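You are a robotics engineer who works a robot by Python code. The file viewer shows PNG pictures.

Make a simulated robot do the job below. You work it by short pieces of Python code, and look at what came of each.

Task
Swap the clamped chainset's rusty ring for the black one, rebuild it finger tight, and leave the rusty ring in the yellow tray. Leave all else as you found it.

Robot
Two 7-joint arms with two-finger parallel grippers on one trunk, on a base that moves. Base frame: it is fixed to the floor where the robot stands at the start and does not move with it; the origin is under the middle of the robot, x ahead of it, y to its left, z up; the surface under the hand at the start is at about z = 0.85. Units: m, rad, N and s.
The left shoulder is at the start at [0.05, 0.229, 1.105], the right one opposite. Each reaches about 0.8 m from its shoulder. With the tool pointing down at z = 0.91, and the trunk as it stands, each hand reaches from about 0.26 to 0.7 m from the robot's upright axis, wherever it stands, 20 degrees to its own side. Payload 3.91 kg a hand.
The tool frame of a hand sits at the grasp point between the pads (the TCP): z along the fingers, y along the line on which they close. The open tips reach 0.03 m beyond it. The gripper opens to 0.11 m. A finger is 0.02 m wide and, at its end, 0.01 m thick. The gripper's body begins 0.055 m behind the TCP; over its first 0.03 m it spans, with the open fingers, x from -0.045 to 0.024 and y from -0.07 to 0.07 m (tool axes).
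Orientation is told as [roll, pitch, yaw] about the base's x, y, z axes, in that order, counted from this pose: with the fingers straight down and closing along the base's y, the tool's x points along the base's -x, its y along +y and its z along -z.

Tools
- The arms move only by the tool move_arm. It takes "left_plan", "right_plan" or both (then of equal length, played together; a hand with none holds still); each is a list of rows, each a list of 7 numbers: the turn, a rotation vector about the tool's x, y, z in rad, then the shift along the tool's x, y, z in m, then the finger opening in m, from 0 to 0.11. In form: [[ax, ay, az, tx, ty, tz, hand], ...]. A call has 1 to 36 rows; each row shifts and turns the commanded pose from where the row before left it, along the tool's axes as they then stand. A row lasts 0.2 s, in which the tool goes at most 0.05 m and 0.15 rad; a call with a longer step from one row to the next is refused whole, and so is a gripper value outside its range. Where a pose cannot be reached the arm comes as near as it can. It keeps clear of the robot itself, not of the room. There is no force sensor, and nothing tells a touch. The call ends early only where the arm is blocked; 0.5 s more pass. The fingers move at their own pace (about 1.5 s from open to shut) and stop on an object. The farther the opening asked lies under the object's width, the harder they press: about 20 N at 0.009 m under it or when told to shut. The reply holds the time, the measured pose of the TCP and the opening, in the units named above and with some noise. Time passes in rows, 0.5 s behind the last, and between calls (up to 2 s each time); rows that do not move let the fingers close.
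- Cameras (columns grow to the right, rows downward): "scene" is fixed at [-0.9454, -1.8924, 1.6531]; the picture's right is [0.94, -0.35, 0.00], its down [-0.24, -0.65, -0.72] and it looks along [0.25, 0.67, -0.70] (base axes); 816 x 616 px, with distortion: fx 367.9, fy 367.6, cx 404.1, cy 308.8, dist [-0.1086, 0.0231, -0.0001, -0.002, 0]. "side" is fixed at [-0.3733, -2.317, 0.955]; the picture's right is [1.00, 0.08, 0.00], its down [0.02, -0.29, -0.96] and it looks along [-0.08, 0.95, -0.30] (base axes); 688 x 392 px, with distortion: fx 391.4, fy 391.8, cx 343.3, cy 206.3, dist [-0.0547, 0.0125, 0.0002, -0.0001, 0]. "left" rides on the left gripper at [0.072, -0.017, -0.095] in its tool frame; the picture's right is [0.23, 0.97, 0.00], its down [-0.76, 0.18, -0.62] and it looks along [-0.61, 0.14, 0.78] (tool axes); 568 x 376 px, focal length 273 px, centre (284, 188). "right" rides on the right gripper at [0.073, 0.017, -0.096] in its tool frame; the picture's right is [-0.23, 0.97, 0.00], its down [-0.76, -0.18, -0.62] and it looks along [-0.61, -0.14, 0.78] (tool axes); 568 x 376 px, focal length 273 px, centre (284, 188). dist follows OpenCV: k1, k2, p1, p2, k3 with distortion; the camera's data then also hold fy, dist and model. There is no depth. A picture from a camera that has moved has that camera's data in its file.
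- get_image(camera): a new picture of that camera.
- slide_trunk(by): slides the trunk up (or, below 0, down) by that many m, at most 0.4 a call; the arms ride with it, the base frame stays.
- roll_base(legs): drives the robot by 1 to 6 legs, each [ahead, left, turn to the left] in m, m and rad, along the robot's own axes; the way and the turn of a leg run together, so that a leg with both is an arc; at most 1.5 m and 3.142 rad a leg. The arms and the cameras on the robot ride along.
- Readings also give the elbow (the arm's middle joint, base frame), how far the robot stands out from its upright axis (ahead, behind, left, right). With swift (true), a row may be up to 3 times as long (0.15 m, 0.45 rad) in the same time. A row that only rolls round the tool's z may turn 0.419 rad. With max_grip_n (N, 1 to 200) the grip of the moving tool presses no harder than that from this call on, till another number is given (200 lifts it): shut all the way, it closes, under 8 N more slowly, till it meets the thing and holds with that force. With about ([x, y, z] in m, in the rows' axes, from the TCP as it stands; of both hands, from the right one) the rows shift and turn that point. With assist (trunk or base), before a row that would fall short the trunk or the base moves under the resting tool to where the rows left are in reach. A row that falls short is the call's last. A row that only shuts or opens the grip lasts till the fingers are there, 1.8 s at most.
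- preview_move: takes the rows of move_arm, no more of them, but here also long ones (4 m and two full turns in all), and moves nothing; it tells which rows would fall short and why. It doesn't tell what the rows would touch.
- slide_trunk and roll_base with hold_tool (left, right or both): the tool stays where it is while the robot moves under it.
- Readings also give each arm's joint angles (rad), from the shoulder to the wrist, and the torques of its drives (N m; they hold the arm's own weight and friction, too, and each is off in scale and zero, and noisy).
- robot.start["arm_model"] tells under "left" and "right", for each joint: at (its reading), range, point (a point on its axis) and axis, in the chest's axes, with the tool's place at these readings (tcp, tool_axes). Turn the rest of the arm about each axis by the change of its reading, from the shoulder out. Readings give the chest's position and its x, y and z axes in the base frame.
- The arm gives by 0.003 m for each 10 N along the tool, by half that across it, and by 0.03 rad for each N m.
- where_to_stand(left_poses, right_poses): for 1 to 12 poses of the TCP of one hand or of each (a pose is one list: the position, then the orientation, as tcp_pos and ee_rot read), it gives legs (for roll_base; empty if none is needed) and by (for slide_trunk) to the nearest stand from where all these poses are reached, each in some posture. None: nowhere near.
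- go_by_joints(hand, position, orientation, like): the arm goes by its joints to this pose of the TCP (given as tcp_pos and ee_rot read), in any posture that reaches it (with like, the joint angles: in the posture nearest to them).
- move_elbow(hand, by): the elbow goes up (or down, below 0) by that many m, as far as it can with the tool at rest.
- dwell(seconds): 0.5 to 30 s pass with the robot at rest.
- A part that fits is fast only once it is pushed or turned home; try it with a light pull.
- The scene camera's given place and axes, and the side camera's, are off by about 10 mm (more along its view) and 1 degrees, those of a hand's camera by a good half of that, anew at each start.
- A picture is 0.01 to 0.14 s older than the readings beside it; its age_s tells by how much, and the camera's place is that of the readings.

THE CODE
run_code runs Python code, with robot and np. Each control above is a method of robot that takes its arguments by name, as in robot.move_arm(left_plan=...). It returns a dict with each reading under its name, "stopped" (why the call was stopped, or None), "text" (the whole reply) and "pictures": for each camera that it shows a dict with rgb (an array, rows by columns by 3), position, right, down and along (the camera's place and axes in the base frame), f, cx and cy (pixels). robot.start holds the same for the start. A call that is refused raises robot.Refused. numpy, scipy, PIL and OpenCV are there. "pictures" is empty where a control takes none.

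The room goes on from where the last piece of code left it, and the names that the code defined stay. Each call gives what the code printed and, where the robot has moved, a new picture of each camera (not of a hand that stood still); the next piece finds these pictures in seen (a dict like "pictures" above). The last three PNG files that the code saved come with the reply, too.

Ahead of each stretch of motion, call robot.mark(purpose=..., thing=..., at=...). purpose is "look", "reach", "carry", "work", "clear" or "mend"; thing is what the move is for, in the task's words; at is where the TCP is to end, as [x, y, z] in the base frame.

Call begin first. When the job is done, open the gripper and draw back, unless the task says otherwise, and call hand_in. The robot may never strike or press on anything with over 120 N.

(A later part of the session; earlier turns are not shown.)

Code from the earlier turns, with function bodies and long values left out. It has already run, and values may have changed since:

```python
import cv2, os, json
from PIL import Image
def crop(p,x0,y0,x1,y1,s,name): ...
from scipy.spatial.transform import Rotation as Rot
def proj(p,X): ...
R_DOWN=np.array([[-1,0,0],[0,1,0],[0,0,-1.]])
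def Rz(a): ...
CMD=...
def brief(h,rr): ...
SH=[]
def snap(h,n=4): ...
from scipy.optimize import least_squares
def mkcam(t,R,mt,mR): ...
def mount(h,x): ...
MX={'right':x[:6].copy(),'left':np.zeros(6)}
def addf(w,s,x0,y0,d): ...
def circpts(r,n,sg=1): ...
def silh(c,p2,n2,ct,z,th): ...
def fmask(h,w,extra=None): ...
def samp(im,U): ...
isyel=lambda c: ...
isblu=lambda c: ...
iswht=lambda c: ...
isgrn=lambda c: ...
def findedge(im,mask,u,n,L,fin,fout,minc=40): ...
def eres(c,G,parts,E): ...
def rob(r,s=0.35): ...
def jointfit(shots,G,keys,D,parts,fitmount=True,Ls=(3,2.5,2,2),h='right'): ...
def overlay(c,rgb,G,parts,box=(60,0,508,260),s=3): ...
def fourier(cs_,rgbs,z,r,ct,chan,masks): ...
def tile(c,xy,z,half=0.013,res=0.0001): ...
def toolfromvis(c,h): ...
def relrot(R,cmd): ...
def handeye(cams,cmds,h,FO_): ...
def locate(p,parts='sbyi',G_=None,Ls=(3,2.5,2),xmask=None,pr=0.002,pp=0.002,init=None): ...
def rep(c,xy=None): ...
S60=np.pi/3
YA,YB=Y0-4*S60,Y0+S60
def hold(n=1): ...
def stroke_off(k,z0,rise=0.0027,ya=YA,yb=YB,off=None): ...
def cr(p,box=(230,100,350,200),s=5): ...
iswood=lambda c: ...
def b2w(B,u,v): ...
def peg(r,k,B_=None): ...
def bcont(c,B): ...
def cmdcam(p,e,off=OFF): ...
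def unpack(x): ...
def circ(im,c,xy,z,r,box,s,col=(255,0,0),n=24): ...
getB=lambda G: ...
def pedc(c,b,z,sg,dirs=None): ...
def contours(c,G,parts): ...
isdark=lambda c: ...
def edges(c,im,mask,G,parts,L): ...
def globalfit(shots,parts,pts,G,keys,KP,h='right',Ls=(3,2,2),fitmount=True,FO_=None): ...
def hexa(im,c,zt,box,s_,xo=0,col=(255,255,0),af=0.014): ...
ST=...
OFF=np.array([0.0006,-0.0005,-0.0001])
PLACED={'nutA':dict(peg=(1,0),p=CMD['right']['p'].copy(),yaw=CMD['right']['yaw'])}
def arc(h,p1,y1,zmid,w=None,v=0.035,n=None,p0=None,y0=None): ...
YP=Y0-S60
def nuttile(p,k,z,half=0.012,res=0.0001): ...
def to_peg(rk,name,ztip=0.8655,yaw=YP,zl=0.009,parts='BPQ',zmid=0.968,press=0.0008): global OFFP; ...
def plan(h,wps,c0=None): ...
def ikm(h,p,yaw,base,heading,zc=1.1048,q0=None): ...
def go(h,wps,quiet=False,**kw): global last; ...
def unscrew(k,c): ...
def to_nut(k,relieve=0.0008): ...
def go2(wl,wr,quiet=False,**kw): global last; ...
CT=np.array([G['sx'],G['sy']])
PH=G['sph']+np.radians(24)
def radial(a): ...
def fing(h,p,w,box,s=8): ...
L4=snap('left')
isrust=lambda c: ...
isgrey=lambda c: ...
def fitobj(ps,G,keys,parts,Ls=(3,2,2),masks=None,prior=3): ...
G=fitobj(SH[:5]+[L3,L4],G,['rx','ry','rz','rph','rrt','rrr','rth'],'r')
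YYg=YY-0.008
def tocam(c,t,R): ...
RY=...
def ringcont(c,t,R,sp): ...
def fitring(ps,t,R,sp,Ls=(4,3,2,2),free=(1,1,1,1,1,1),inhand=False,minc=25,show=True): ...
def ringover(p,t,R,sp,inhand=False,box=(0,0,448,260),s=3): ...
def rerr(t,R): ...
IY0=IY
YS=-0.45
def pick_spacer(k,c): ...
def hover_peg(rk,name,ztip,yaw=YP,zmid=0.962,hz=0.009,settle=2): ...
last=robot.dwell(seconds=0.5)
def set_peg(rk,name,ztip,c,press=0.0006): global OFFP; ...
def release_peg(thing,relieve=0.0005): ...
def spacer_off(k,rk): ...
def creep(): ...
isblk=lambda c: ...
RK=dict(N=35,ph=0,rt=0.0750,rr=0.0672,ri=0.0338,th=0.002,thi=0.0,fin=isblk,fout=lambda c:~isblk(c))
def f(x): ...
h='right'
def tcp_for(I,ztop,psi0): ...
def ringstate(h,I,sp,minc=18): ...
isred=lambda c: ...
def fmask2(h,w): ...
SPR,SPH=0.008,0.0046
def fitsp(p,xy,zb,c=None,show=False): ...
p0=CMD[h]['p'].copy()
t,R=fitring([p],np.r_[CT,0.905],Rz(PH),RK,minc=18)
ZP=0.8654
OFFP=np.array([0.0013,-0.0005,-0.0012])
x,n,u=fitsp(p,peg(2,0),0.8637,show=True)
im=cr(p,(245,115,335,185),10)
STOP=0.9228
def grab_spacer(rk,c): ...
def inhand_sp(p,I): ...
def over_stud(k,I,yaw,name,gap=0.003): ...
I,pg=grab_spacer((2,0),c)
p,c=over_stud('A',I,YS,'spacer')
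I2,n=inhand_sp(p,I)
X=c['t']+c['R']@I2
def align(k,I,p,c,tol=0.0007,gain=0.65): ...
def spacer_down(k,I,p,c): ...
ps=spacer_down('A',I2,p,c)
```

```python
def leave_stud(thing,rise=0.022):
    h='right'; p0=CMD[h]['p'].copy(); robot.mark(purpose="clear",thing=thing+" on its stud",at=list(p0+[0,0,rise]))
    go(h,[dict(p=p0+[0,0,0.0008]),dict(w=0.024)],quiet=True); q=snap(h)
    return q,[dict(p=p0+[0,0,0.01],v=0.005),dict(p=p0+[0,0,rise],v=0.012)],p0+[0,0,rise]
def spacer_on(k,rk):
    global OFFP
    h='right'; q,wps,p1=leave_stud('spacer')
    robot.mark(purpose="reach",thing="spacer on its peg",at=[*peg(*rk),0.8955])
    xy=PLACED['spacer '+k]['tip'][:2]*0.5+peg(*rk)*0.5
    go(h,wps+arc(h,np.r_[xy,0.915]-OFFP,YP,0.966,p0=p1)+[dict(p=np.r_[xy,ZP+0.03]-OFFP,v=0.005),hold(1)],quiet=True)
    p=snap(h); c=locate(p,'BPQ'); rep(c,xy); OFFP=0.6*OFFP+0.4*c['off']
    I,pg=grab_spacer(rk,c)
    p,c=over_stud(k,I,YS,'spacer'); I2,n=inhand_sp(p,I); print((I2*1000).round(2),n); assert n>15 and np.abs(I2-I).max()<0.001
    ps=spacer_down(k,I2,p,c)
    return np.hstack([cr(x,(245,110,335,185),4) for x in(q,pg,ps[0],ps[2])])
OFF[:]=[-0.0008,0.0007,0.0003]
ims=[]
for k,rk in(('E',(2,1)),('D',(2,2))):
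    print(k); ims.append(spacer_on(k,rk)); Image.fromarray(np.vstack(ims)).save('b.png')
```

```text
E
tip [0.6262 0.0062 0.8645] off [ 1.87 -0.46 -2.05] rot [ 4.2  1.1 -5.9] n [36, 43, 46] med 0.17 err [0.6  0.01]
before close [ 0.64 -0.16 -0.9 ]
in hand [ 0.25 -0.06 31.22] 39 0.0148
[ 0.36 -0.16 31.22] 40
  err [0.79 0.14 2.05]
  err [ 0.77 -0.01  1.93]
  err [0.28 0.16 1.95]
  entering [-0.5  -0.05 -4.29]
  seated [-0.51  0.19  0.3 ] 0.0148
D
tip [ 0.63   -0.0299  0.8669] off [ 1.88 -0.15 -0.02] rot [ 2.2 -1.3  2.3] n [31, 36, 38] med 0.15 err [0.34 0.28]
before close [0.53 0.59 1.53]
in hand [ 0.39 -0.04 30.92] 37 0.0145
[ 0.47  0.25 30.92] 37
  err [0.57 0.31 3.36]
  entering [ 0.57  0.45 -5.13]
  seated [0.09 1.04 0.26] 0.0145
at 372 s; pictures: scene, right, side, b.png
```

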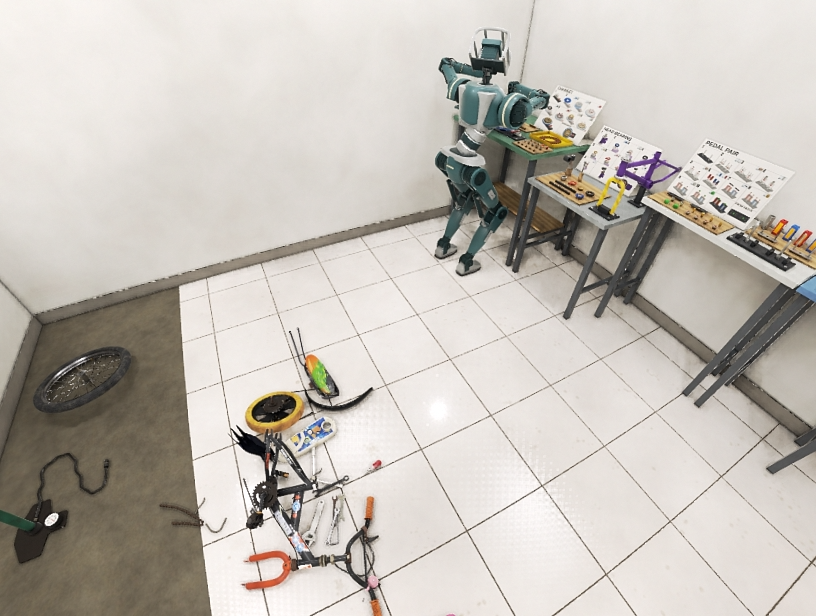

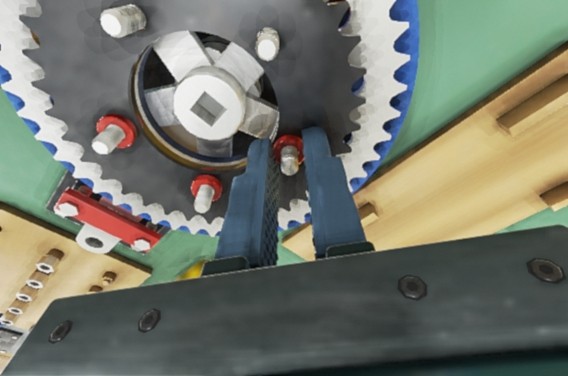

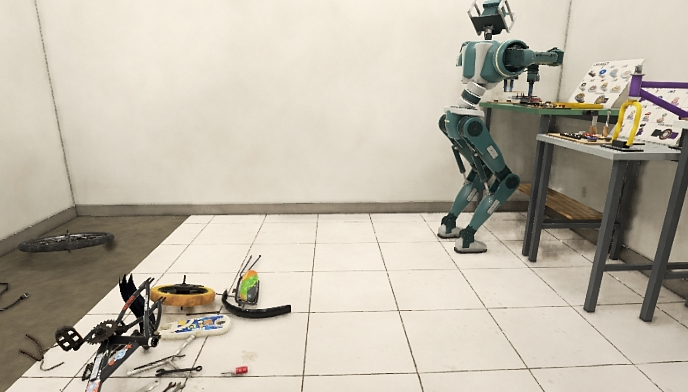

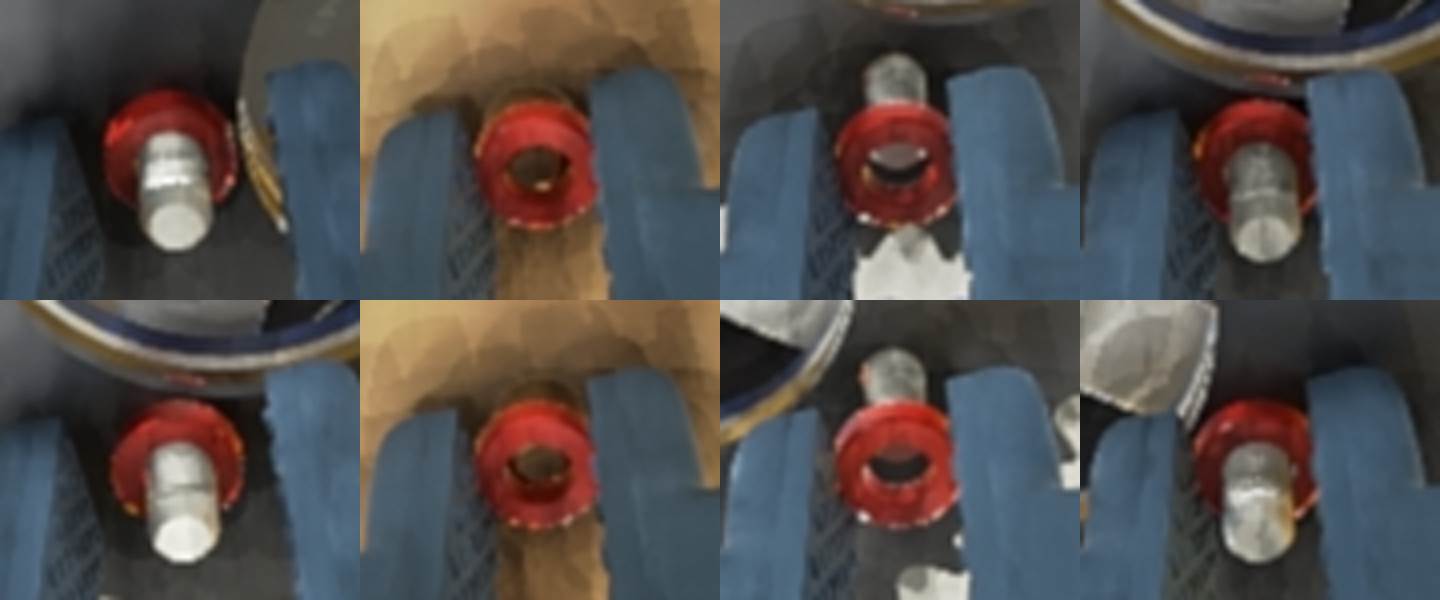

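```python
_align=align
def align(k,I,p,c,tol=0.00085,gain=0.7): return _align(k,I,p,c,tol,gain)
ims=[]
for k,rk in(('C',(2,3)),('B',(2,4))):
    print(k); ims.append(spacer_on(k,rk)); Image.fromarray(np.vstack(ims)).save('b.png')
p=creep()
```

```text
C
tip [ 0.6345 -0.067   0.8643] off [ 1.9  -1.11 -2.07] rot [ 2.5 -1.5  0.4] n [50, 28, 22] med 0.18 err [ 0.25 -0.79]
before close [-0.05 -0.96 -1.12]
in hand [ 0.59  0.05 31.24] 39 0.015
[ 0.85  0.24 31.24] 39
  err [-0.95  0.83  2.1 ]
  err [-0.53 -0.21  1.97]
  entering [ 0.59  0.51 -4.28]
  seated [0.57 0.37 0.18] 0.0149
B
tip [ 0.6382 -0.103   0.8657] off [ 1.65 -1.4  -1.08] rot [ 2.3 -2.8  0.1] n [46, 20, 13] med 0.19 err [-0.11 -0.75]
before close [ 0.16 -0.47  0.27]
in hand [ 0.6   0.05 31.86] 37 0.0142
[ 0.9   0.19 31.86] 37
  err [0.24 0.7  2.99]
  entering [-0.41  0.77 -5.81]
  seated [-0.23  0.41  0.07] 0.014
ring [-0.0005 -0.0481  0.0248] n [253] med 0.30 moved [ 0.3  -0.06  0.14 -3.77  0.81  7.14]
left w 0.0312 img diff 5.64
at 401 s; pictures: scene, right, side, b.png
```

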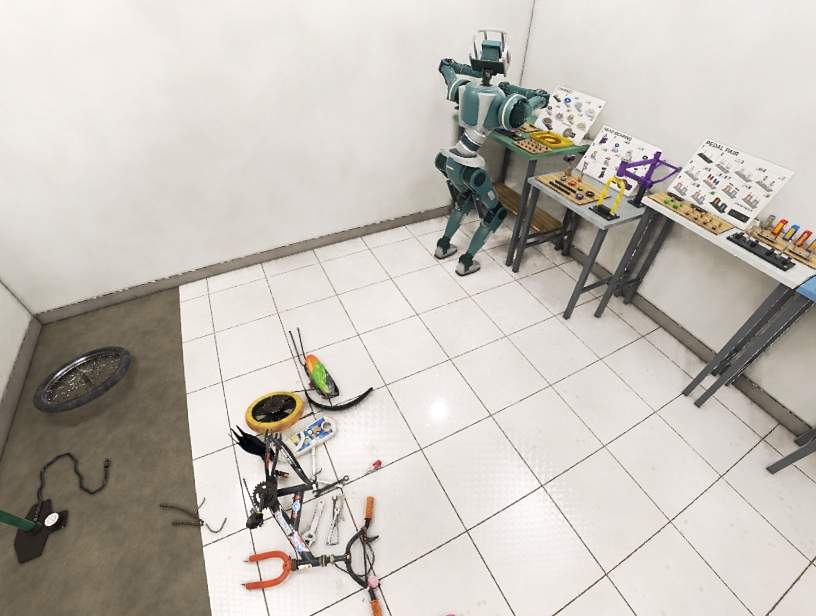

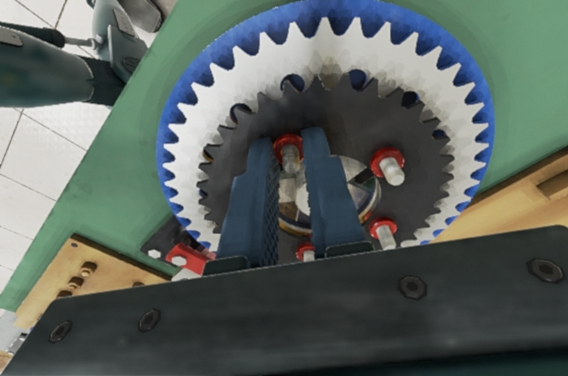

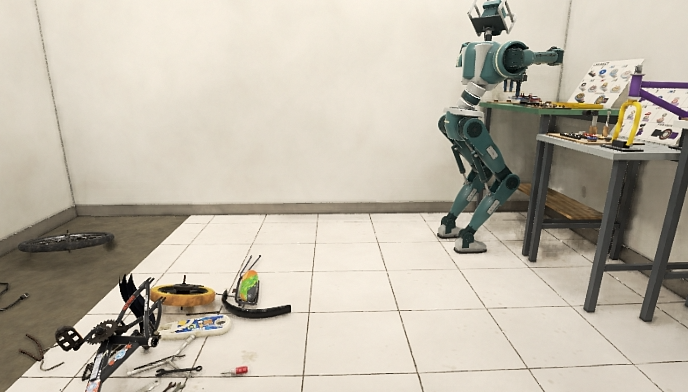

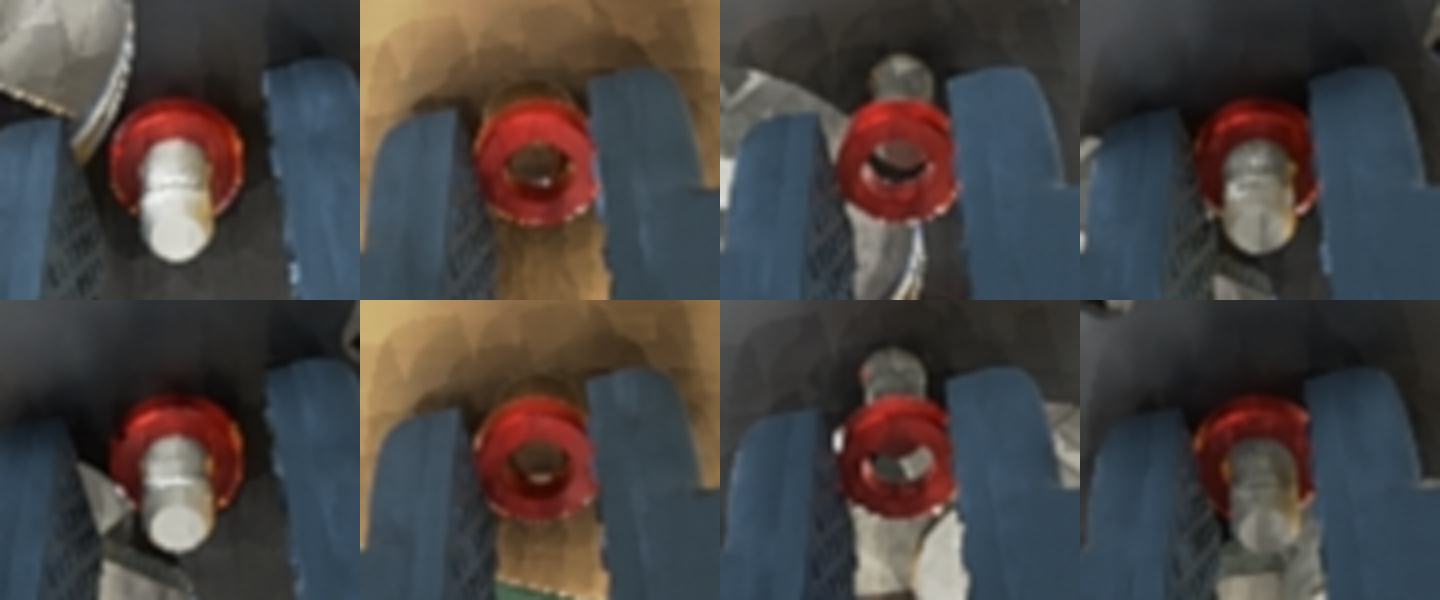

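```python
h='right'; q,wps,p1=leave_stud('spacer',0.028); go(h,wps+[hold(1)],quiet=True)
p=snap(h); c=locate(p,'sb'); print([(k,((fitsp(p,ST[k],0.905)[0]-ST[k])*1000).round(1),fitsp(p,ST[k],0.905)[1]) for k in ST]); crop(p,120,0,568,260,3,'a.png')
t,R=fitring([p],np.r_[CT,0.905],Rz(PH),RK,minc=18); print(rerr(t,R))
IYc=(IY0[0]+[0.0003,0,0],Rot.from_rotvec([0,0,0.007]).as_matrix()@IY0[1])
tg,psi=tcp_for(IYc,0.9305,YYg); print(tg,psi,YYg)
OL=np.array([-0.0002,-0.0002,0.0002]); OFFP=np.array([0.0015,-0.0003,-0.001])
robot.mark(purpose="carry",thing="yellow ring back onto the studs",at=[*tg[:2],0.937])
go2([hold(2)]+arc('left',tg-OL+[0,0,0.009],psi,0.968,v=0.036)+[dict(p=tg-OL,v=0.0045),hold(1)],arc(h,np.r_[peg(1,0),0.915]-OFFP,YP,0.966)+[hold(1)])
p,IY,t,R=ringstate('left',IYc,RY,25)
box=np.array((0,0,448,260)); im=ringover(p,*IY,RY,True)
for k in ST: circ(im,p['c'],ST[k],t[2],0.0044,box,3,(0,255,255),n=16)
Image.fromarray(im).save('b.png')
```

```text
[('D', array([0., 0.]), 0), ('C', array([1., 0.]), 36), ('B', array([0.2, 0.1]), 35), ('A', array([0., 0.]), 0), ('E', array([ 0.1, -0.4]), 34)]
ring [0.5582 0.2809 0.9048] n [104] med 0.19 moved [-0.19 -0.03 -0.19 -7.4  -3.62 -6.79]
centre err [-0.19 -0.03] z 0.9048 yaw err -6.8 mrad tilt [-7.4 -3.6]
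[0.5256 0.3158 0.9546] 0.747433361224038 0.7369064925178384
left t=405.9 p=[0.5257, 0.315, 0.9544] rot=[-0.003, 0.006, 0.745] w=0.0312 q=[-0.84, 2.433, 0.862, 2.145, 1.96, -1.152, 1.634] tq=[13.56, 2.84, 5.53, -1.55, 0.04, 0.05, 0.03] stop=None
right t=405.9 p=[0.5682, 0.0364, 0.9167] rot=[0.002, 0.0, -0.928] w=0.0241 q=[1.569, 0.675, -1.564, 2.215, -1.571, 1.576, -0.405] tq=[11.8, -1.03, 5.24, -0.84, -0.04, -0.05, 0.1] stop=None
tip [0.5258 0.3163 0.9242] off [ 0.03  0.35 -0.16] rot [-4.4  1.1 -2.6] n [155, 49] med 0.11
ring [-0.0001 -0.0479  0.0243] n [287] med 0.25 moved [ 0.31  0.05  0.18 -2.59  1.42  0.98]
centre err [-0.07  0.3 ] z 0.9300 yaw err -3.6 mrad tilt [-2.2 12.1]
at 406 s; pictures: scene, right, left, side, a.png, b.png
```

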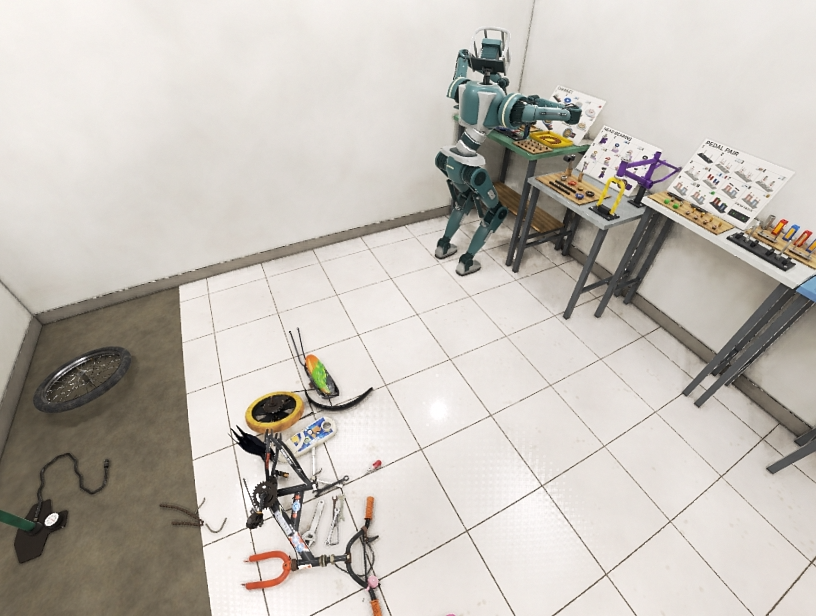

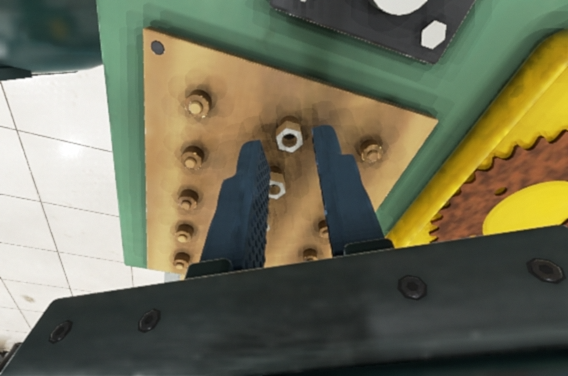

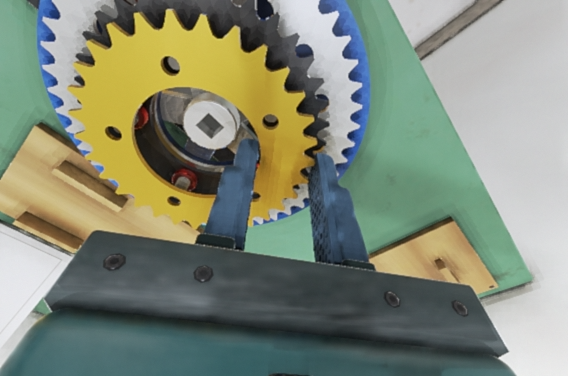

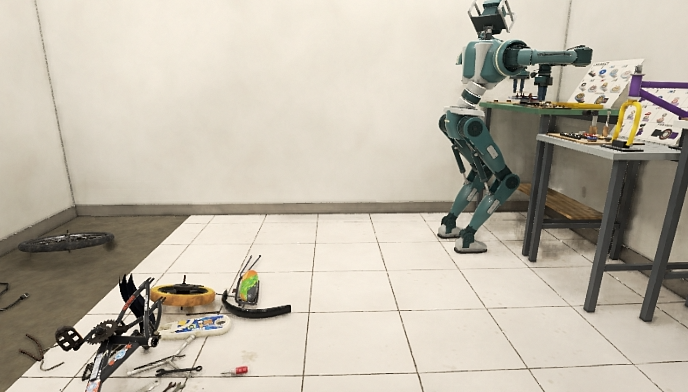

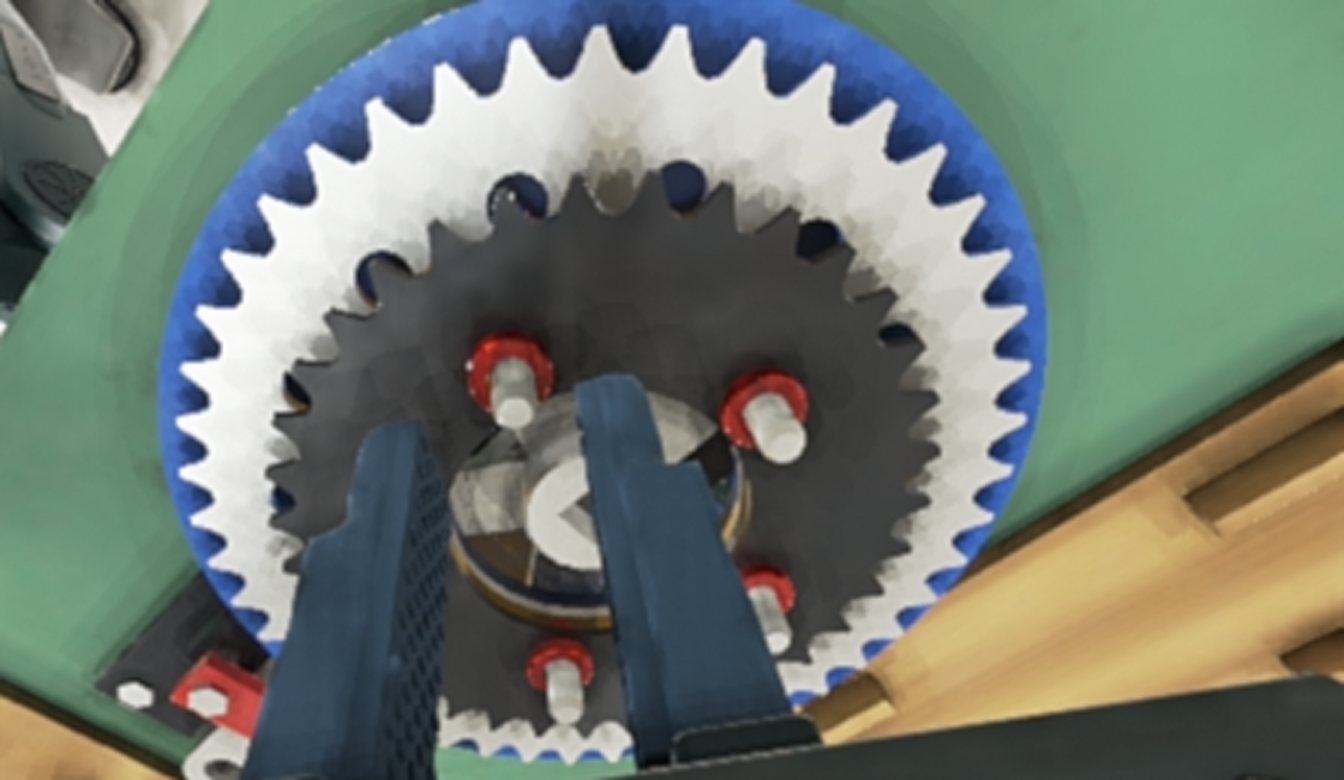

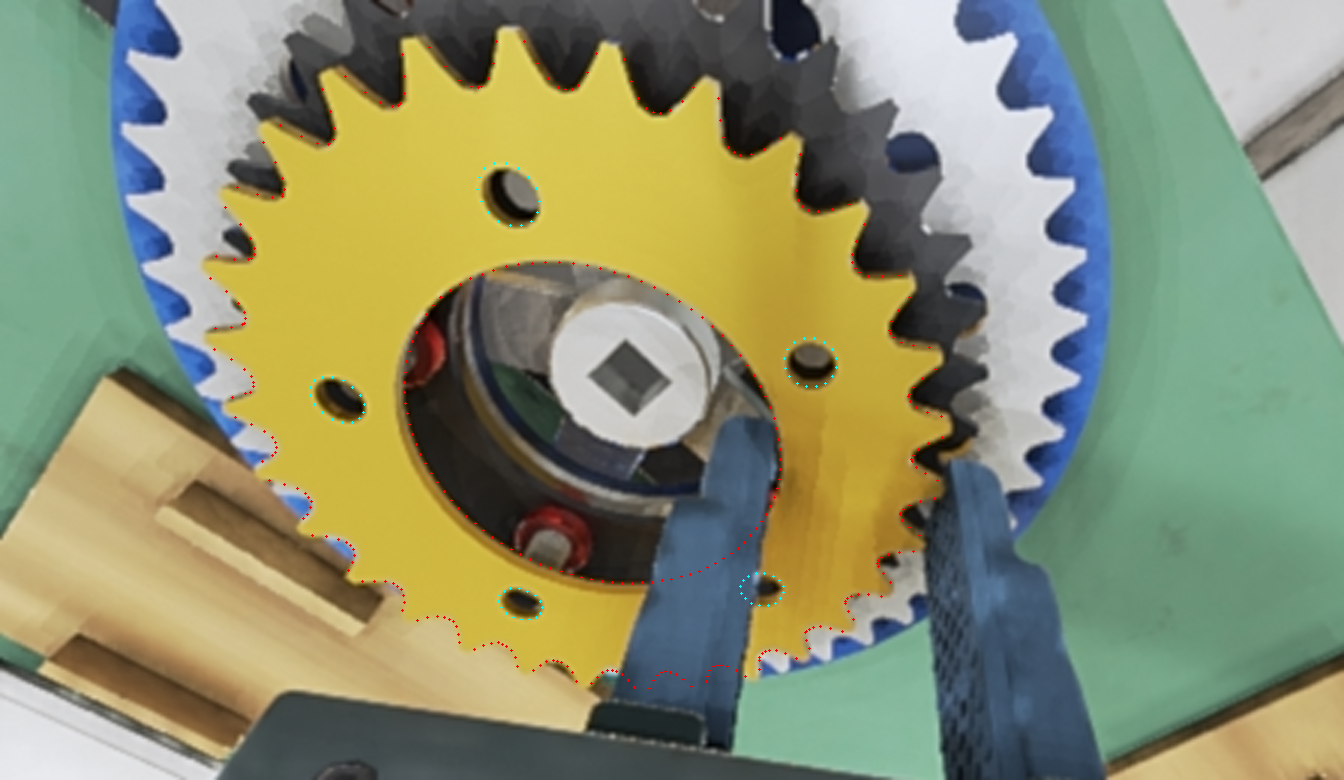

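```python
p0=CMD['left']['p']+[0.0,-0.0001,0]
go('left',[dict(p=p0-[0,0,0.0095],yaw=CMD['left']['yaw']+0.002,v=0.0016),hold(1)])
p,IY,t,R=ringstate('left',IY,RY,25); crop(p,0,0,448,260,2,'a.png')
assert t[2]<0.9222 and np.abs(np.cross([0,0,1],R[:,2])).max()<0.03
go('left',[dict(p=np.r_[p0[:2],0.9360],v=0.002),hold(1)])
p,IY,t,R=ringstate('left',IY,RY,25); crop(p,0,0,448,260,3,'b.png')
```

```text
left t=407.4 p=[0.5266, 0.3165, 0.9446] rot=[-0.003, 0.006, 0.745] w=0.0312 q=[-0.855, 2.438, 0.846, 2.15, 1.937, -1.127, 1.642] tq=[12.99, 2.98, 5.39, -1.27, -0.03, 0.14, 0.05] stop=None
tip [0.5259 0.3168 0.9146] off [ 0.06  1.02 -0.31] rot [-4.6  2.4 -4.4] n [203, 51] med 0.12
ring [-0.0002 -0.0479  0.0243] n [288] med 0.25 moved [-0.16 -0.04 -0.02  0.32  2.23 -0.09]
centre err [0.12 0.92] z 0.9204 yaw err -3.4 mrad tilt [-4.2 14.8]
left t=408.7 p=[0.5271, 0.3174, 0.9374] rot=[-0.004, 0.002, 0.742] w=0.0312 q=[-0.869, 2.442, 0.834, 2.154, 1.915, -1.107, 1.653] tq=[13.08, 2.13, 4.75, -0.72, 0.06, -0.14, 0.08] stop=None
tip [0.5262 0.3168 0.9069] off [0.42 0.96 0.92] rot [-4.4  0.3 -5.3] n [206, 47] med 0.11
ring [-0.0003 -0.0479  0.0242] n [279] med 0.20 moved [-0.07 -0.04 -0.08  0.1  -4.54  0.34]
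centre err [0.52 0.85] z 0.9128 yaw err -4.5 mrad tilt [-0.9  9.2]
at 409 s; pictures: scene, left, side, a.png, b.png
```

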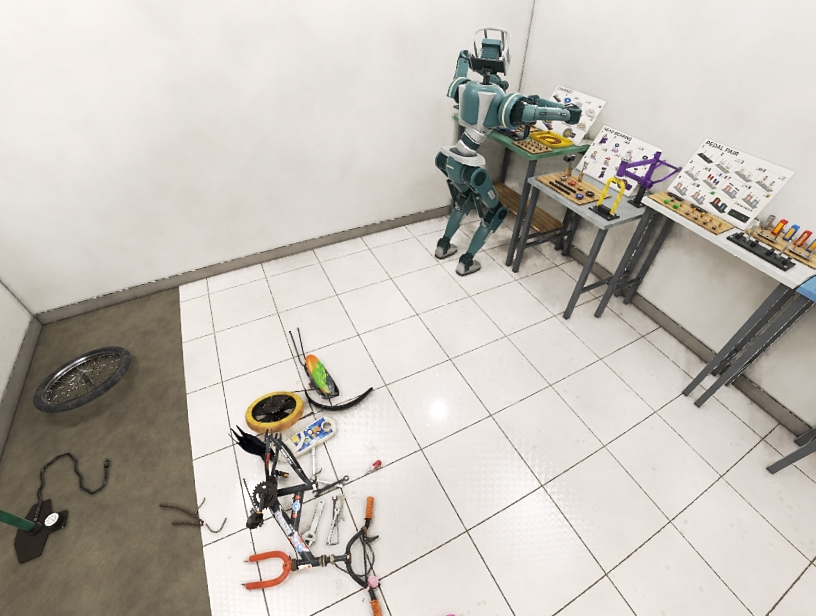

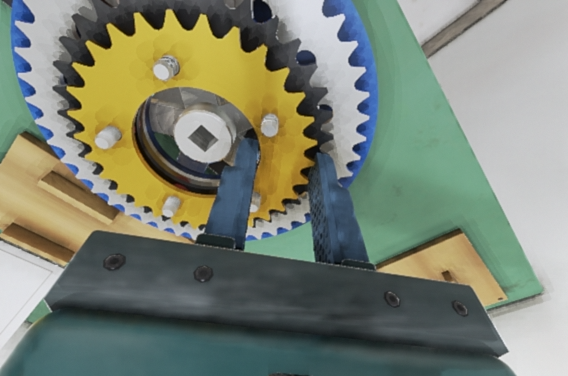

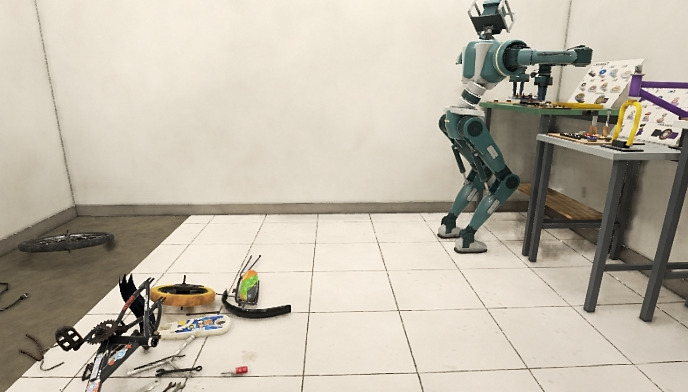

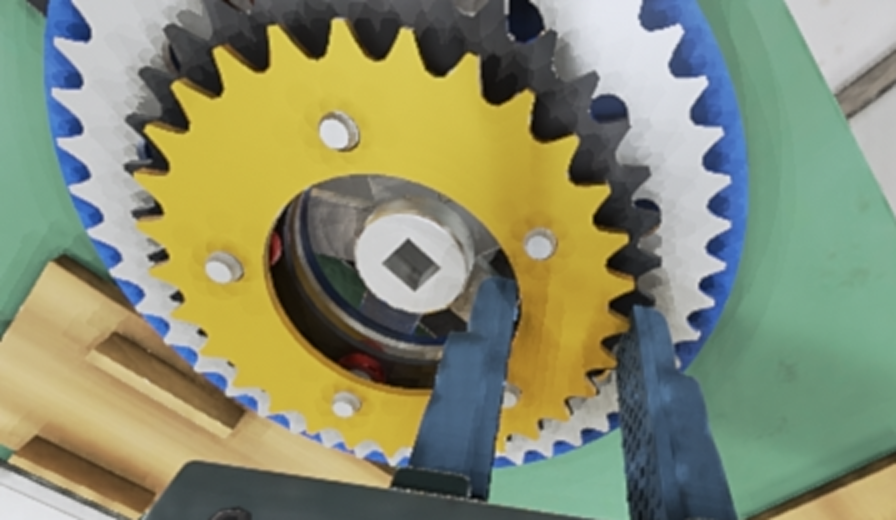

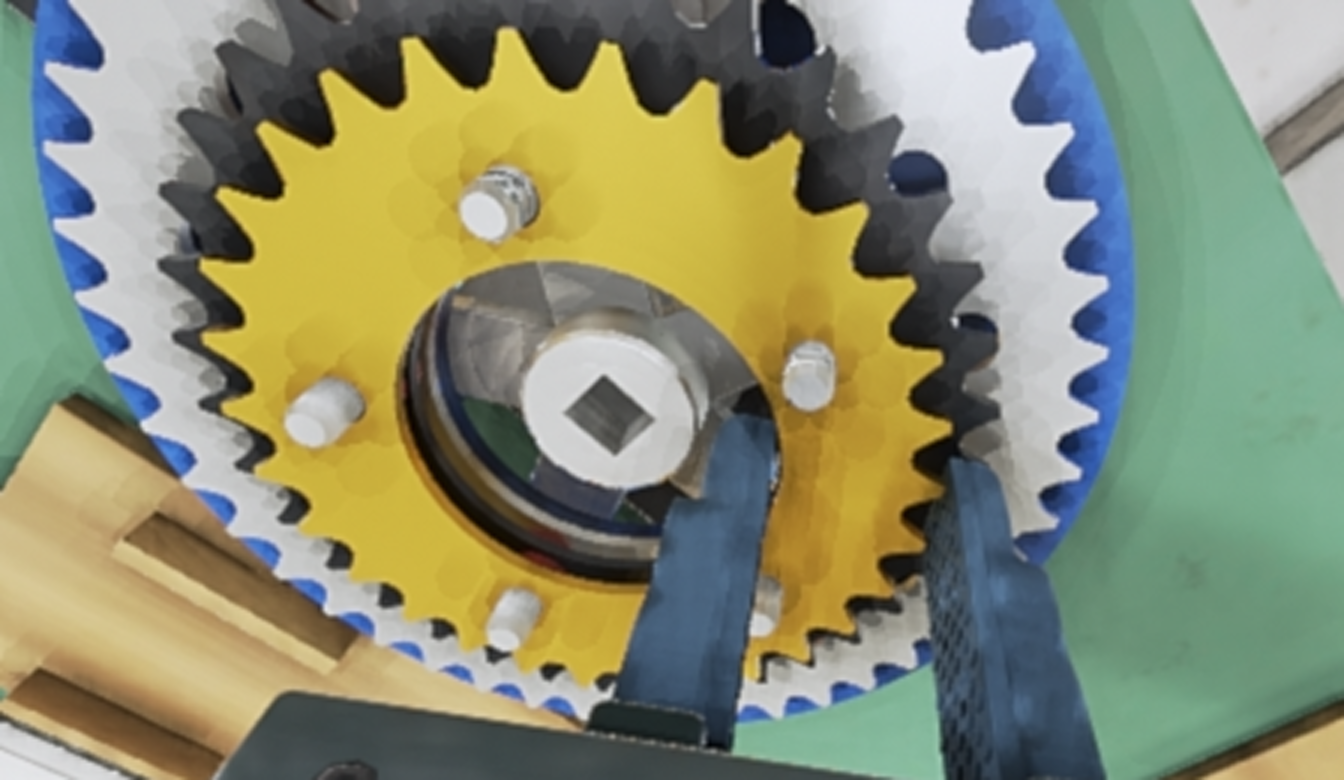

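```python
p0=CMD['left']['p']+[-0.0003,-0.0005,0.0007]
robot.mark(purpose="clear",thing="yellow ring on the studs",at=[0.40,0.48,1.06])
go('left',[dict(p=p0),hold(1),dict(w=0.043),dict(p=p0+[0,0,0.012],v=0.006),dict(p=p0+[0,0,0.032],v=0.011),hold(1)])
p=snap('left'); c=locate(p,'sb'); t,R=fitring([p],np.r_[CT,0.9127],Rz(PH),RY); print(rerr(t,R)); LE=p
Image.fromarray(np.vstack([np.hstack([tile(q['c'],ST[k],STOP,half=0.009,res=0.00007) for k in 'ABCDE']) for q in (L4,LE)])).save('a.png')
ZNP=0.8660
robot.mark(purpose="reach",thing="nut on its peg",at=[*peg(1,0),ZNP+0.03])
xy=PLACED['nutA']['p'][:2]+[0.0012,-0.0004]
go2(arc('left',[0.40,0.48,1.06],0.45,1.06,w=0.06,v=0.045),[dict(p=np.r_[xy,0.905]-OFFP,v=0.006),dict(p=np.r_[xy,ZNP+0.03]-OFFP,v=0.004),hold(1)]); print(last['left_elbow'])
p=snap('right'); c=locate(p,'BPQ'); rep(c,xy); Image.fromarray(cr(p,(245,110,335,185),10)).save('b.png')
```

```text
left t=410.7 p=[0.5253, 0.3155, 0.9682] rot=[-0.001, -0.005, 0.746] w=0.0431 q=[-0.799, 2.435, 0.869, 2.147, 1.991, -1.173, 1.627] tq=[12.26, 3.42, 5.53, -1.74, 0.12, -0.07, -0.02] stop=None
ring [0.5585 0.2808 0.9129] n [312] med 0.17 moved [ 0.11 -0.06  0.23 -1.96  3.87 -2.45]
centre err [ 0.11 -0.06] z 0.9129 yaw err -2.5 mrad tilt [-2.   3.9]
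left t=413.0 p=[0.399, 0.4817, 1.0603] rot=[-0.003, 0.001, 0.451] w=0.0600 q=[-0.337, 1.625, 0.862, 2.204, 1.944, -1.95, 0.922] tq=[5.46, 10.94, 5.17, -0.94, -0.01, 0.11, 0.07] stop=None
right t=413.0 p=[0.5672, 0.0363, 0.8967] rot=[0.002, 0.001, -0.928] w=0.0241 q=[1.529, 0.682, -1.597, 2.217, -1.63, 1.548, -0.408] tq=[12.2, -0.84, 5.38, -0.97, -0.03, 0.02, 0.11] stop=None
[0.1448, 0.5916, 1.1338]
tip [0.5686 0.0352 0.8662] off [ 1.   -0.65 -0.76] rot [ 2.8 -2.8  0.8] n [82, 25, 15] med 0.12 err [-0.55 -0.36]
at 413 s; pictures: scene, right, left, side, a.png, b.png
```

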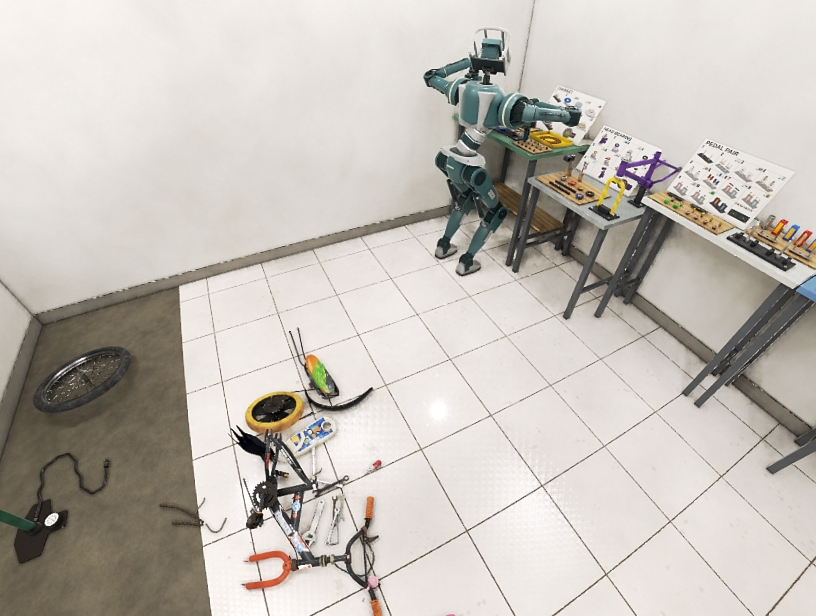

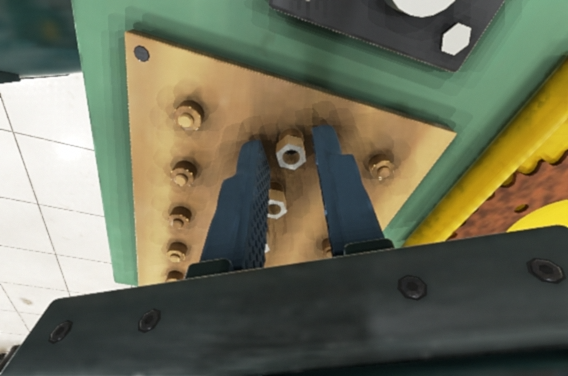

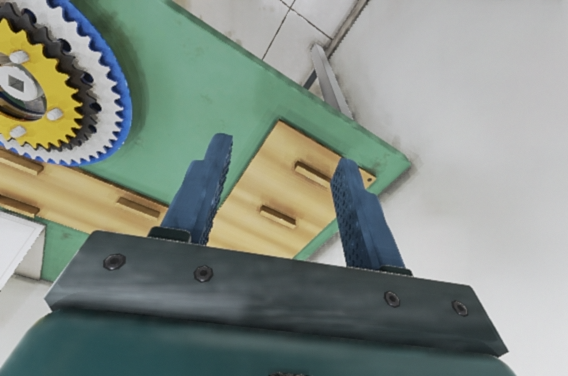

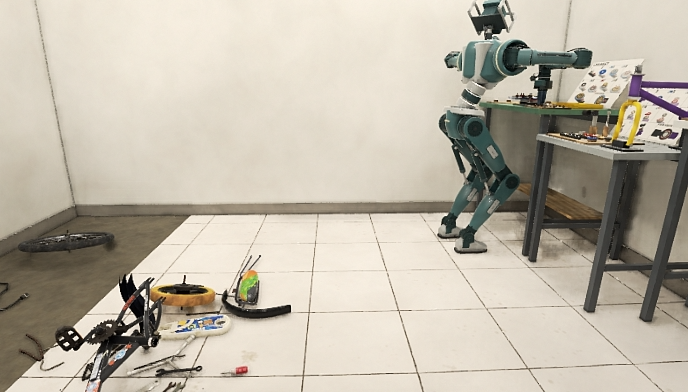

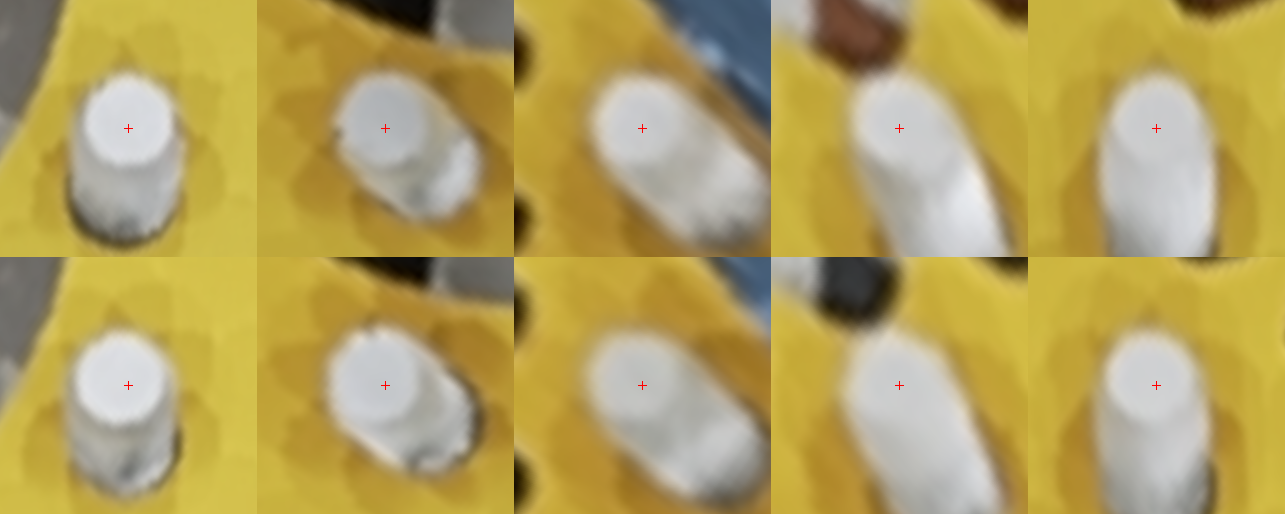

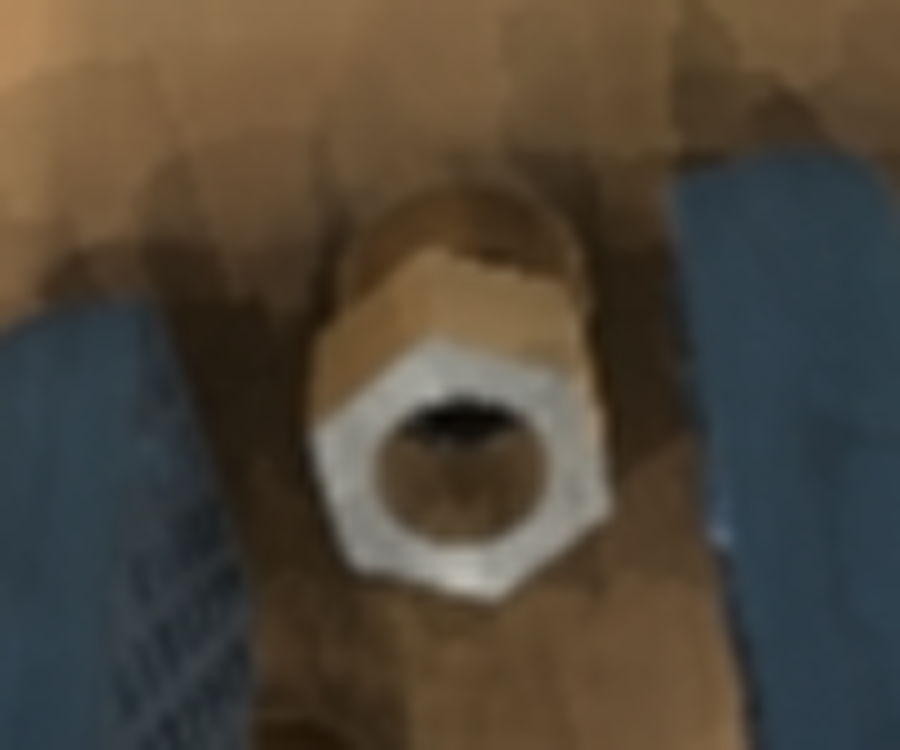

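```python
G['sx']+=0.00015; G['sy']-=0.00055
def nutcont(c,xy,z,a,af=0.0135,rh=0.0042):
    t=np.array([-0.3,-0.1,0.1,0.3])*af/np.sqrt(3); P_=[];N_=[]
    for i in range(6):
        n=radial(a+S60*(i+0.5)); P_+=[n*af/2+s*np.array([-n[1],n[0]]) for s in t]; N_+=[n]*4
    p2,n2=circpts(rh,24,-1)
    return silh(c,np.vstack([P_,p2]),np.vstack([N_,n2]),xy,z,0)
def fitnut(p,xy,z,a,c=None,show=False):
    c=c or p['c']; im=p['rgb'].astype(np.float32); v=im[...,2]; im2=np.stack([v]*3,-1); m=fmask2(p['h'],p['rr'][p['h']+'_grip_width'])
    x=np.zeros(5); cont=lambda x:nutcont(c,xy+x[:2]*1e-3,z,a+x[2]*0.05,0.0135+x[3]*1e-3,0.0042+x[4]*1e-3)
    for L in(3,2.5,2,2):
        u,n=cont(x); e,ok=findedge(im2,m,u,n,L,lambda v:v[...,0]>70,lambda v:v[...,0]<256,40)
        ok&=(samp(im2,e-n)[:,0]>samp(im2,e+n)[:,0])
        def f(x): u,n=cont(x); return np.r_[rob(np.einsum('ij,ij->i',e-u,n)[ok],0.6),x[:3]/3,x[3:]/0.4]
        x=least_squares(f,x).x
    if show:
        im=cr(p,(245,110,335,185),6)
        for q in (cont(x)[0]-[245,110])*6: cv2.circle(im,tuple(q.round().astype(int)),1,(255,0,0),-1)
        p['dbg']=im
    return xy+x[:2]*1e-3,a+x[2]*0.05,int(ok.sum()),x
def grab_nut(rk,c,xy0):
    h='right'; p=SH[-1]; xy,a,n,x=fitnut(p,xy0,0.8717,YP,show=True); e=c['tip']-np.r_[xy,ZNP]; print('before close',(e*1000).round(2),'hex',round(a-YP,3),n,x.round(2))
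    assert np.abs(e).max()<0.003 and n>25
    et=c['R'].T@e
    go(h,([dict(p=CMD[h]['p']-e*[0.6,0.6,0.8]),hold(1)] if abs(et[0])>0.0005 or abs(et[1])>0.0012 or abs(e[2])>0.0009 else [])+[dict(w=0.003)],quiet=True)
    p2=snap(h); c=locate(p2,'BPQ'); w=last['right_grip_width']; assert 0.011<w<0.013,w
    I=c['R'].T@(np.r_[xy,0.8637]-c['t']); xy2,a,n,x=fitnut(p2,xy,0.8717,YP,show=True); I2=c['R'].T@(np.r_[xy2,0.8637]-c['t'])
    print('in hand',(I*1000).round(2),(I2*1000).round(2),n,w)
    if n>15 and abs(I2[0]-I[0])<0.001: I[0]=0.3*I[0]+0.7*I2[0]
    I[1]=0; return I,p,p2
I,pa_,pb_=grab_nut((1,0),c,xy)
OFF[:]=[-0.0005,0.0006,0.0]
p,c=over_stud('A',I,YB,'nut'); rep(c,ST['A']); print(((c['t']+c['R']@I-np.r_[ST['A'],STOP])*1000).round(2)); print(brief('right',last))
Image.fromarray(np.hstack([pa_['dbg'],pb_['dbg'],cr(p,(245,110,335,185),6)])).save('a.png')
```

```text
before close [-0.75  0.26  0.19] hex -0.007 48 [ 0.21 -0.62 -0.15  0.09  0.04]
in hand [-0.41  0.07 32.1 ] [-0.2  -0.22 32.1 ] 30 0.0124
tip [0.5374 0.2419 0.9278] off [-0.18 -0.21 -0.01] rot [ 5.3  0.1 -0.9] n [263, 73] med 0.11 err [ 0.23 -1.1 ]
[ 0.33 -0.85  2.95]
right t=418.3 p=[0.5383, 0.2432, 0.9568] rot=[0.002, -0.004, 1.164] w=0.0123 q=[1.62, -0.019, -1.48, 1.613, -1.522, 1.653, -2.402] tq=[13.08, 0.39, 5.92, -1.02, -0.12, -0.05, 0.1] stop=None
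at 418 s; pictures: scene, right, side, a.png
```

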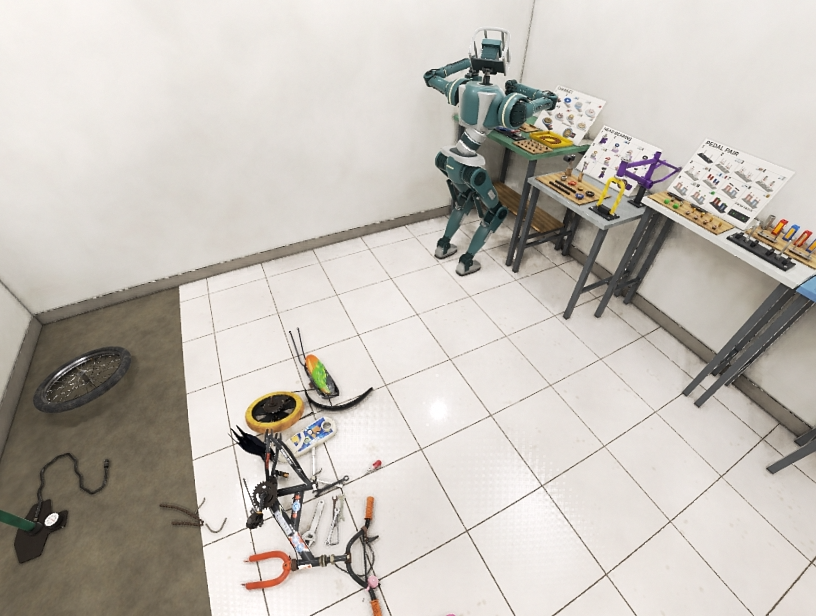

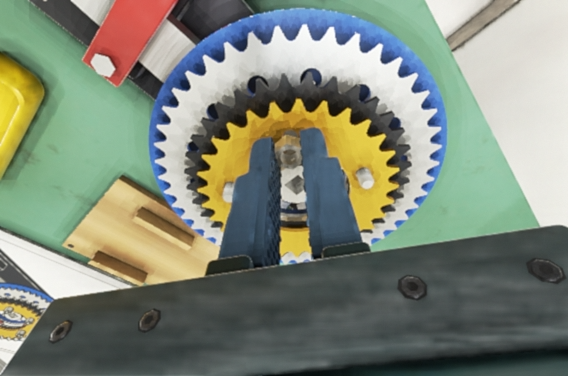

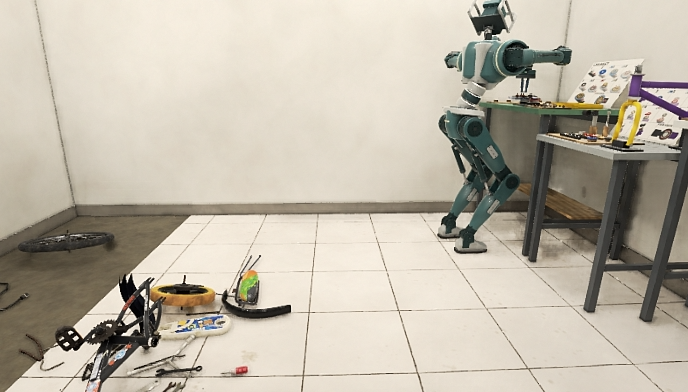

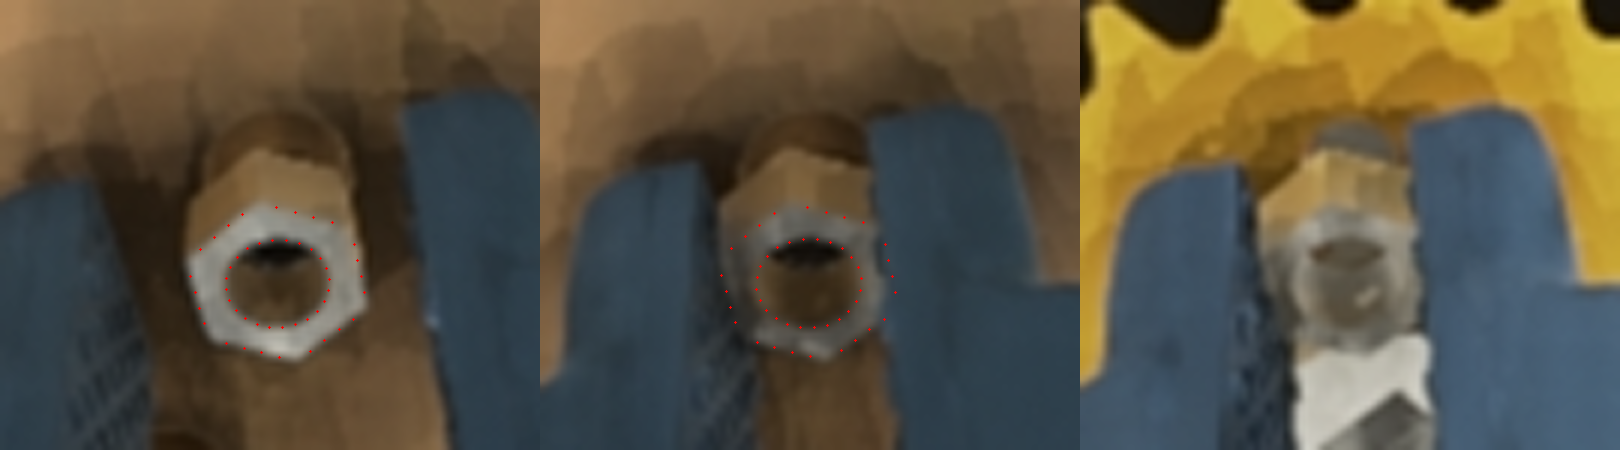

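```python
h='right'
p,c,e=_align('A',I,p,c,0.0006,0.75)
ZTH=0.9167
def nutpos(I,k):
    p=snap(h,3); c=locate(p,'sb'); X=c['t']+c['R']@I; print('  nut xy err',((X[:2]-ST[k])*1000).round(2),'bottom %.4f'%X[2],'off',(c['off']*1000).round(2),'rot',(c['rot']*1000).round(1),'w',last['right_grip_width'],'tq',last['right_joint torques'][4:]); return p,c,X
p0=CMD[h]['p']+np.r_[-0.4*e[:2],0]
go(h,[dict(p=p0-[0,0,e[2]+0.004],v=0.002),hold(1)],quiet=True); p1,c,X=nutpos(I,'A')
assert X[2]<STOP-0.002
go(h,[dict(p=CMD[h]['p']-[0,0,X[2]-ZTH+0.0015],v=0.0015),hold(1)],quiet=True); p2,c,X=nutpos(I,'A')
Image.fromarray(np.hstack([cr(x,(245,110,335,185),6) for x in(p1,p2)])).save('a.png')
```

```text
err [ 0.33 -0.85  2.95]
  err [-0.08 -0.85  2.73]
  err [-0.05  0.3   2.66]
  nut xy err [0.49 0.74] bottom 0.9177 off [ 0.13  0.22 -0.45] rot [ 5.1 -0.5 -2.5] w 0.0123 tq [0.15, 0.33, 0.08]
  nut xy err [0.51 1.03] bottom 0.9167 off [0.15 0.51 1.06] rot [ 6.8 -0.8 -2.8] w 0.0123 tq [0.11, 0.19, 0.13]
at 421 s; pictures: scene, right, side, a.png
```

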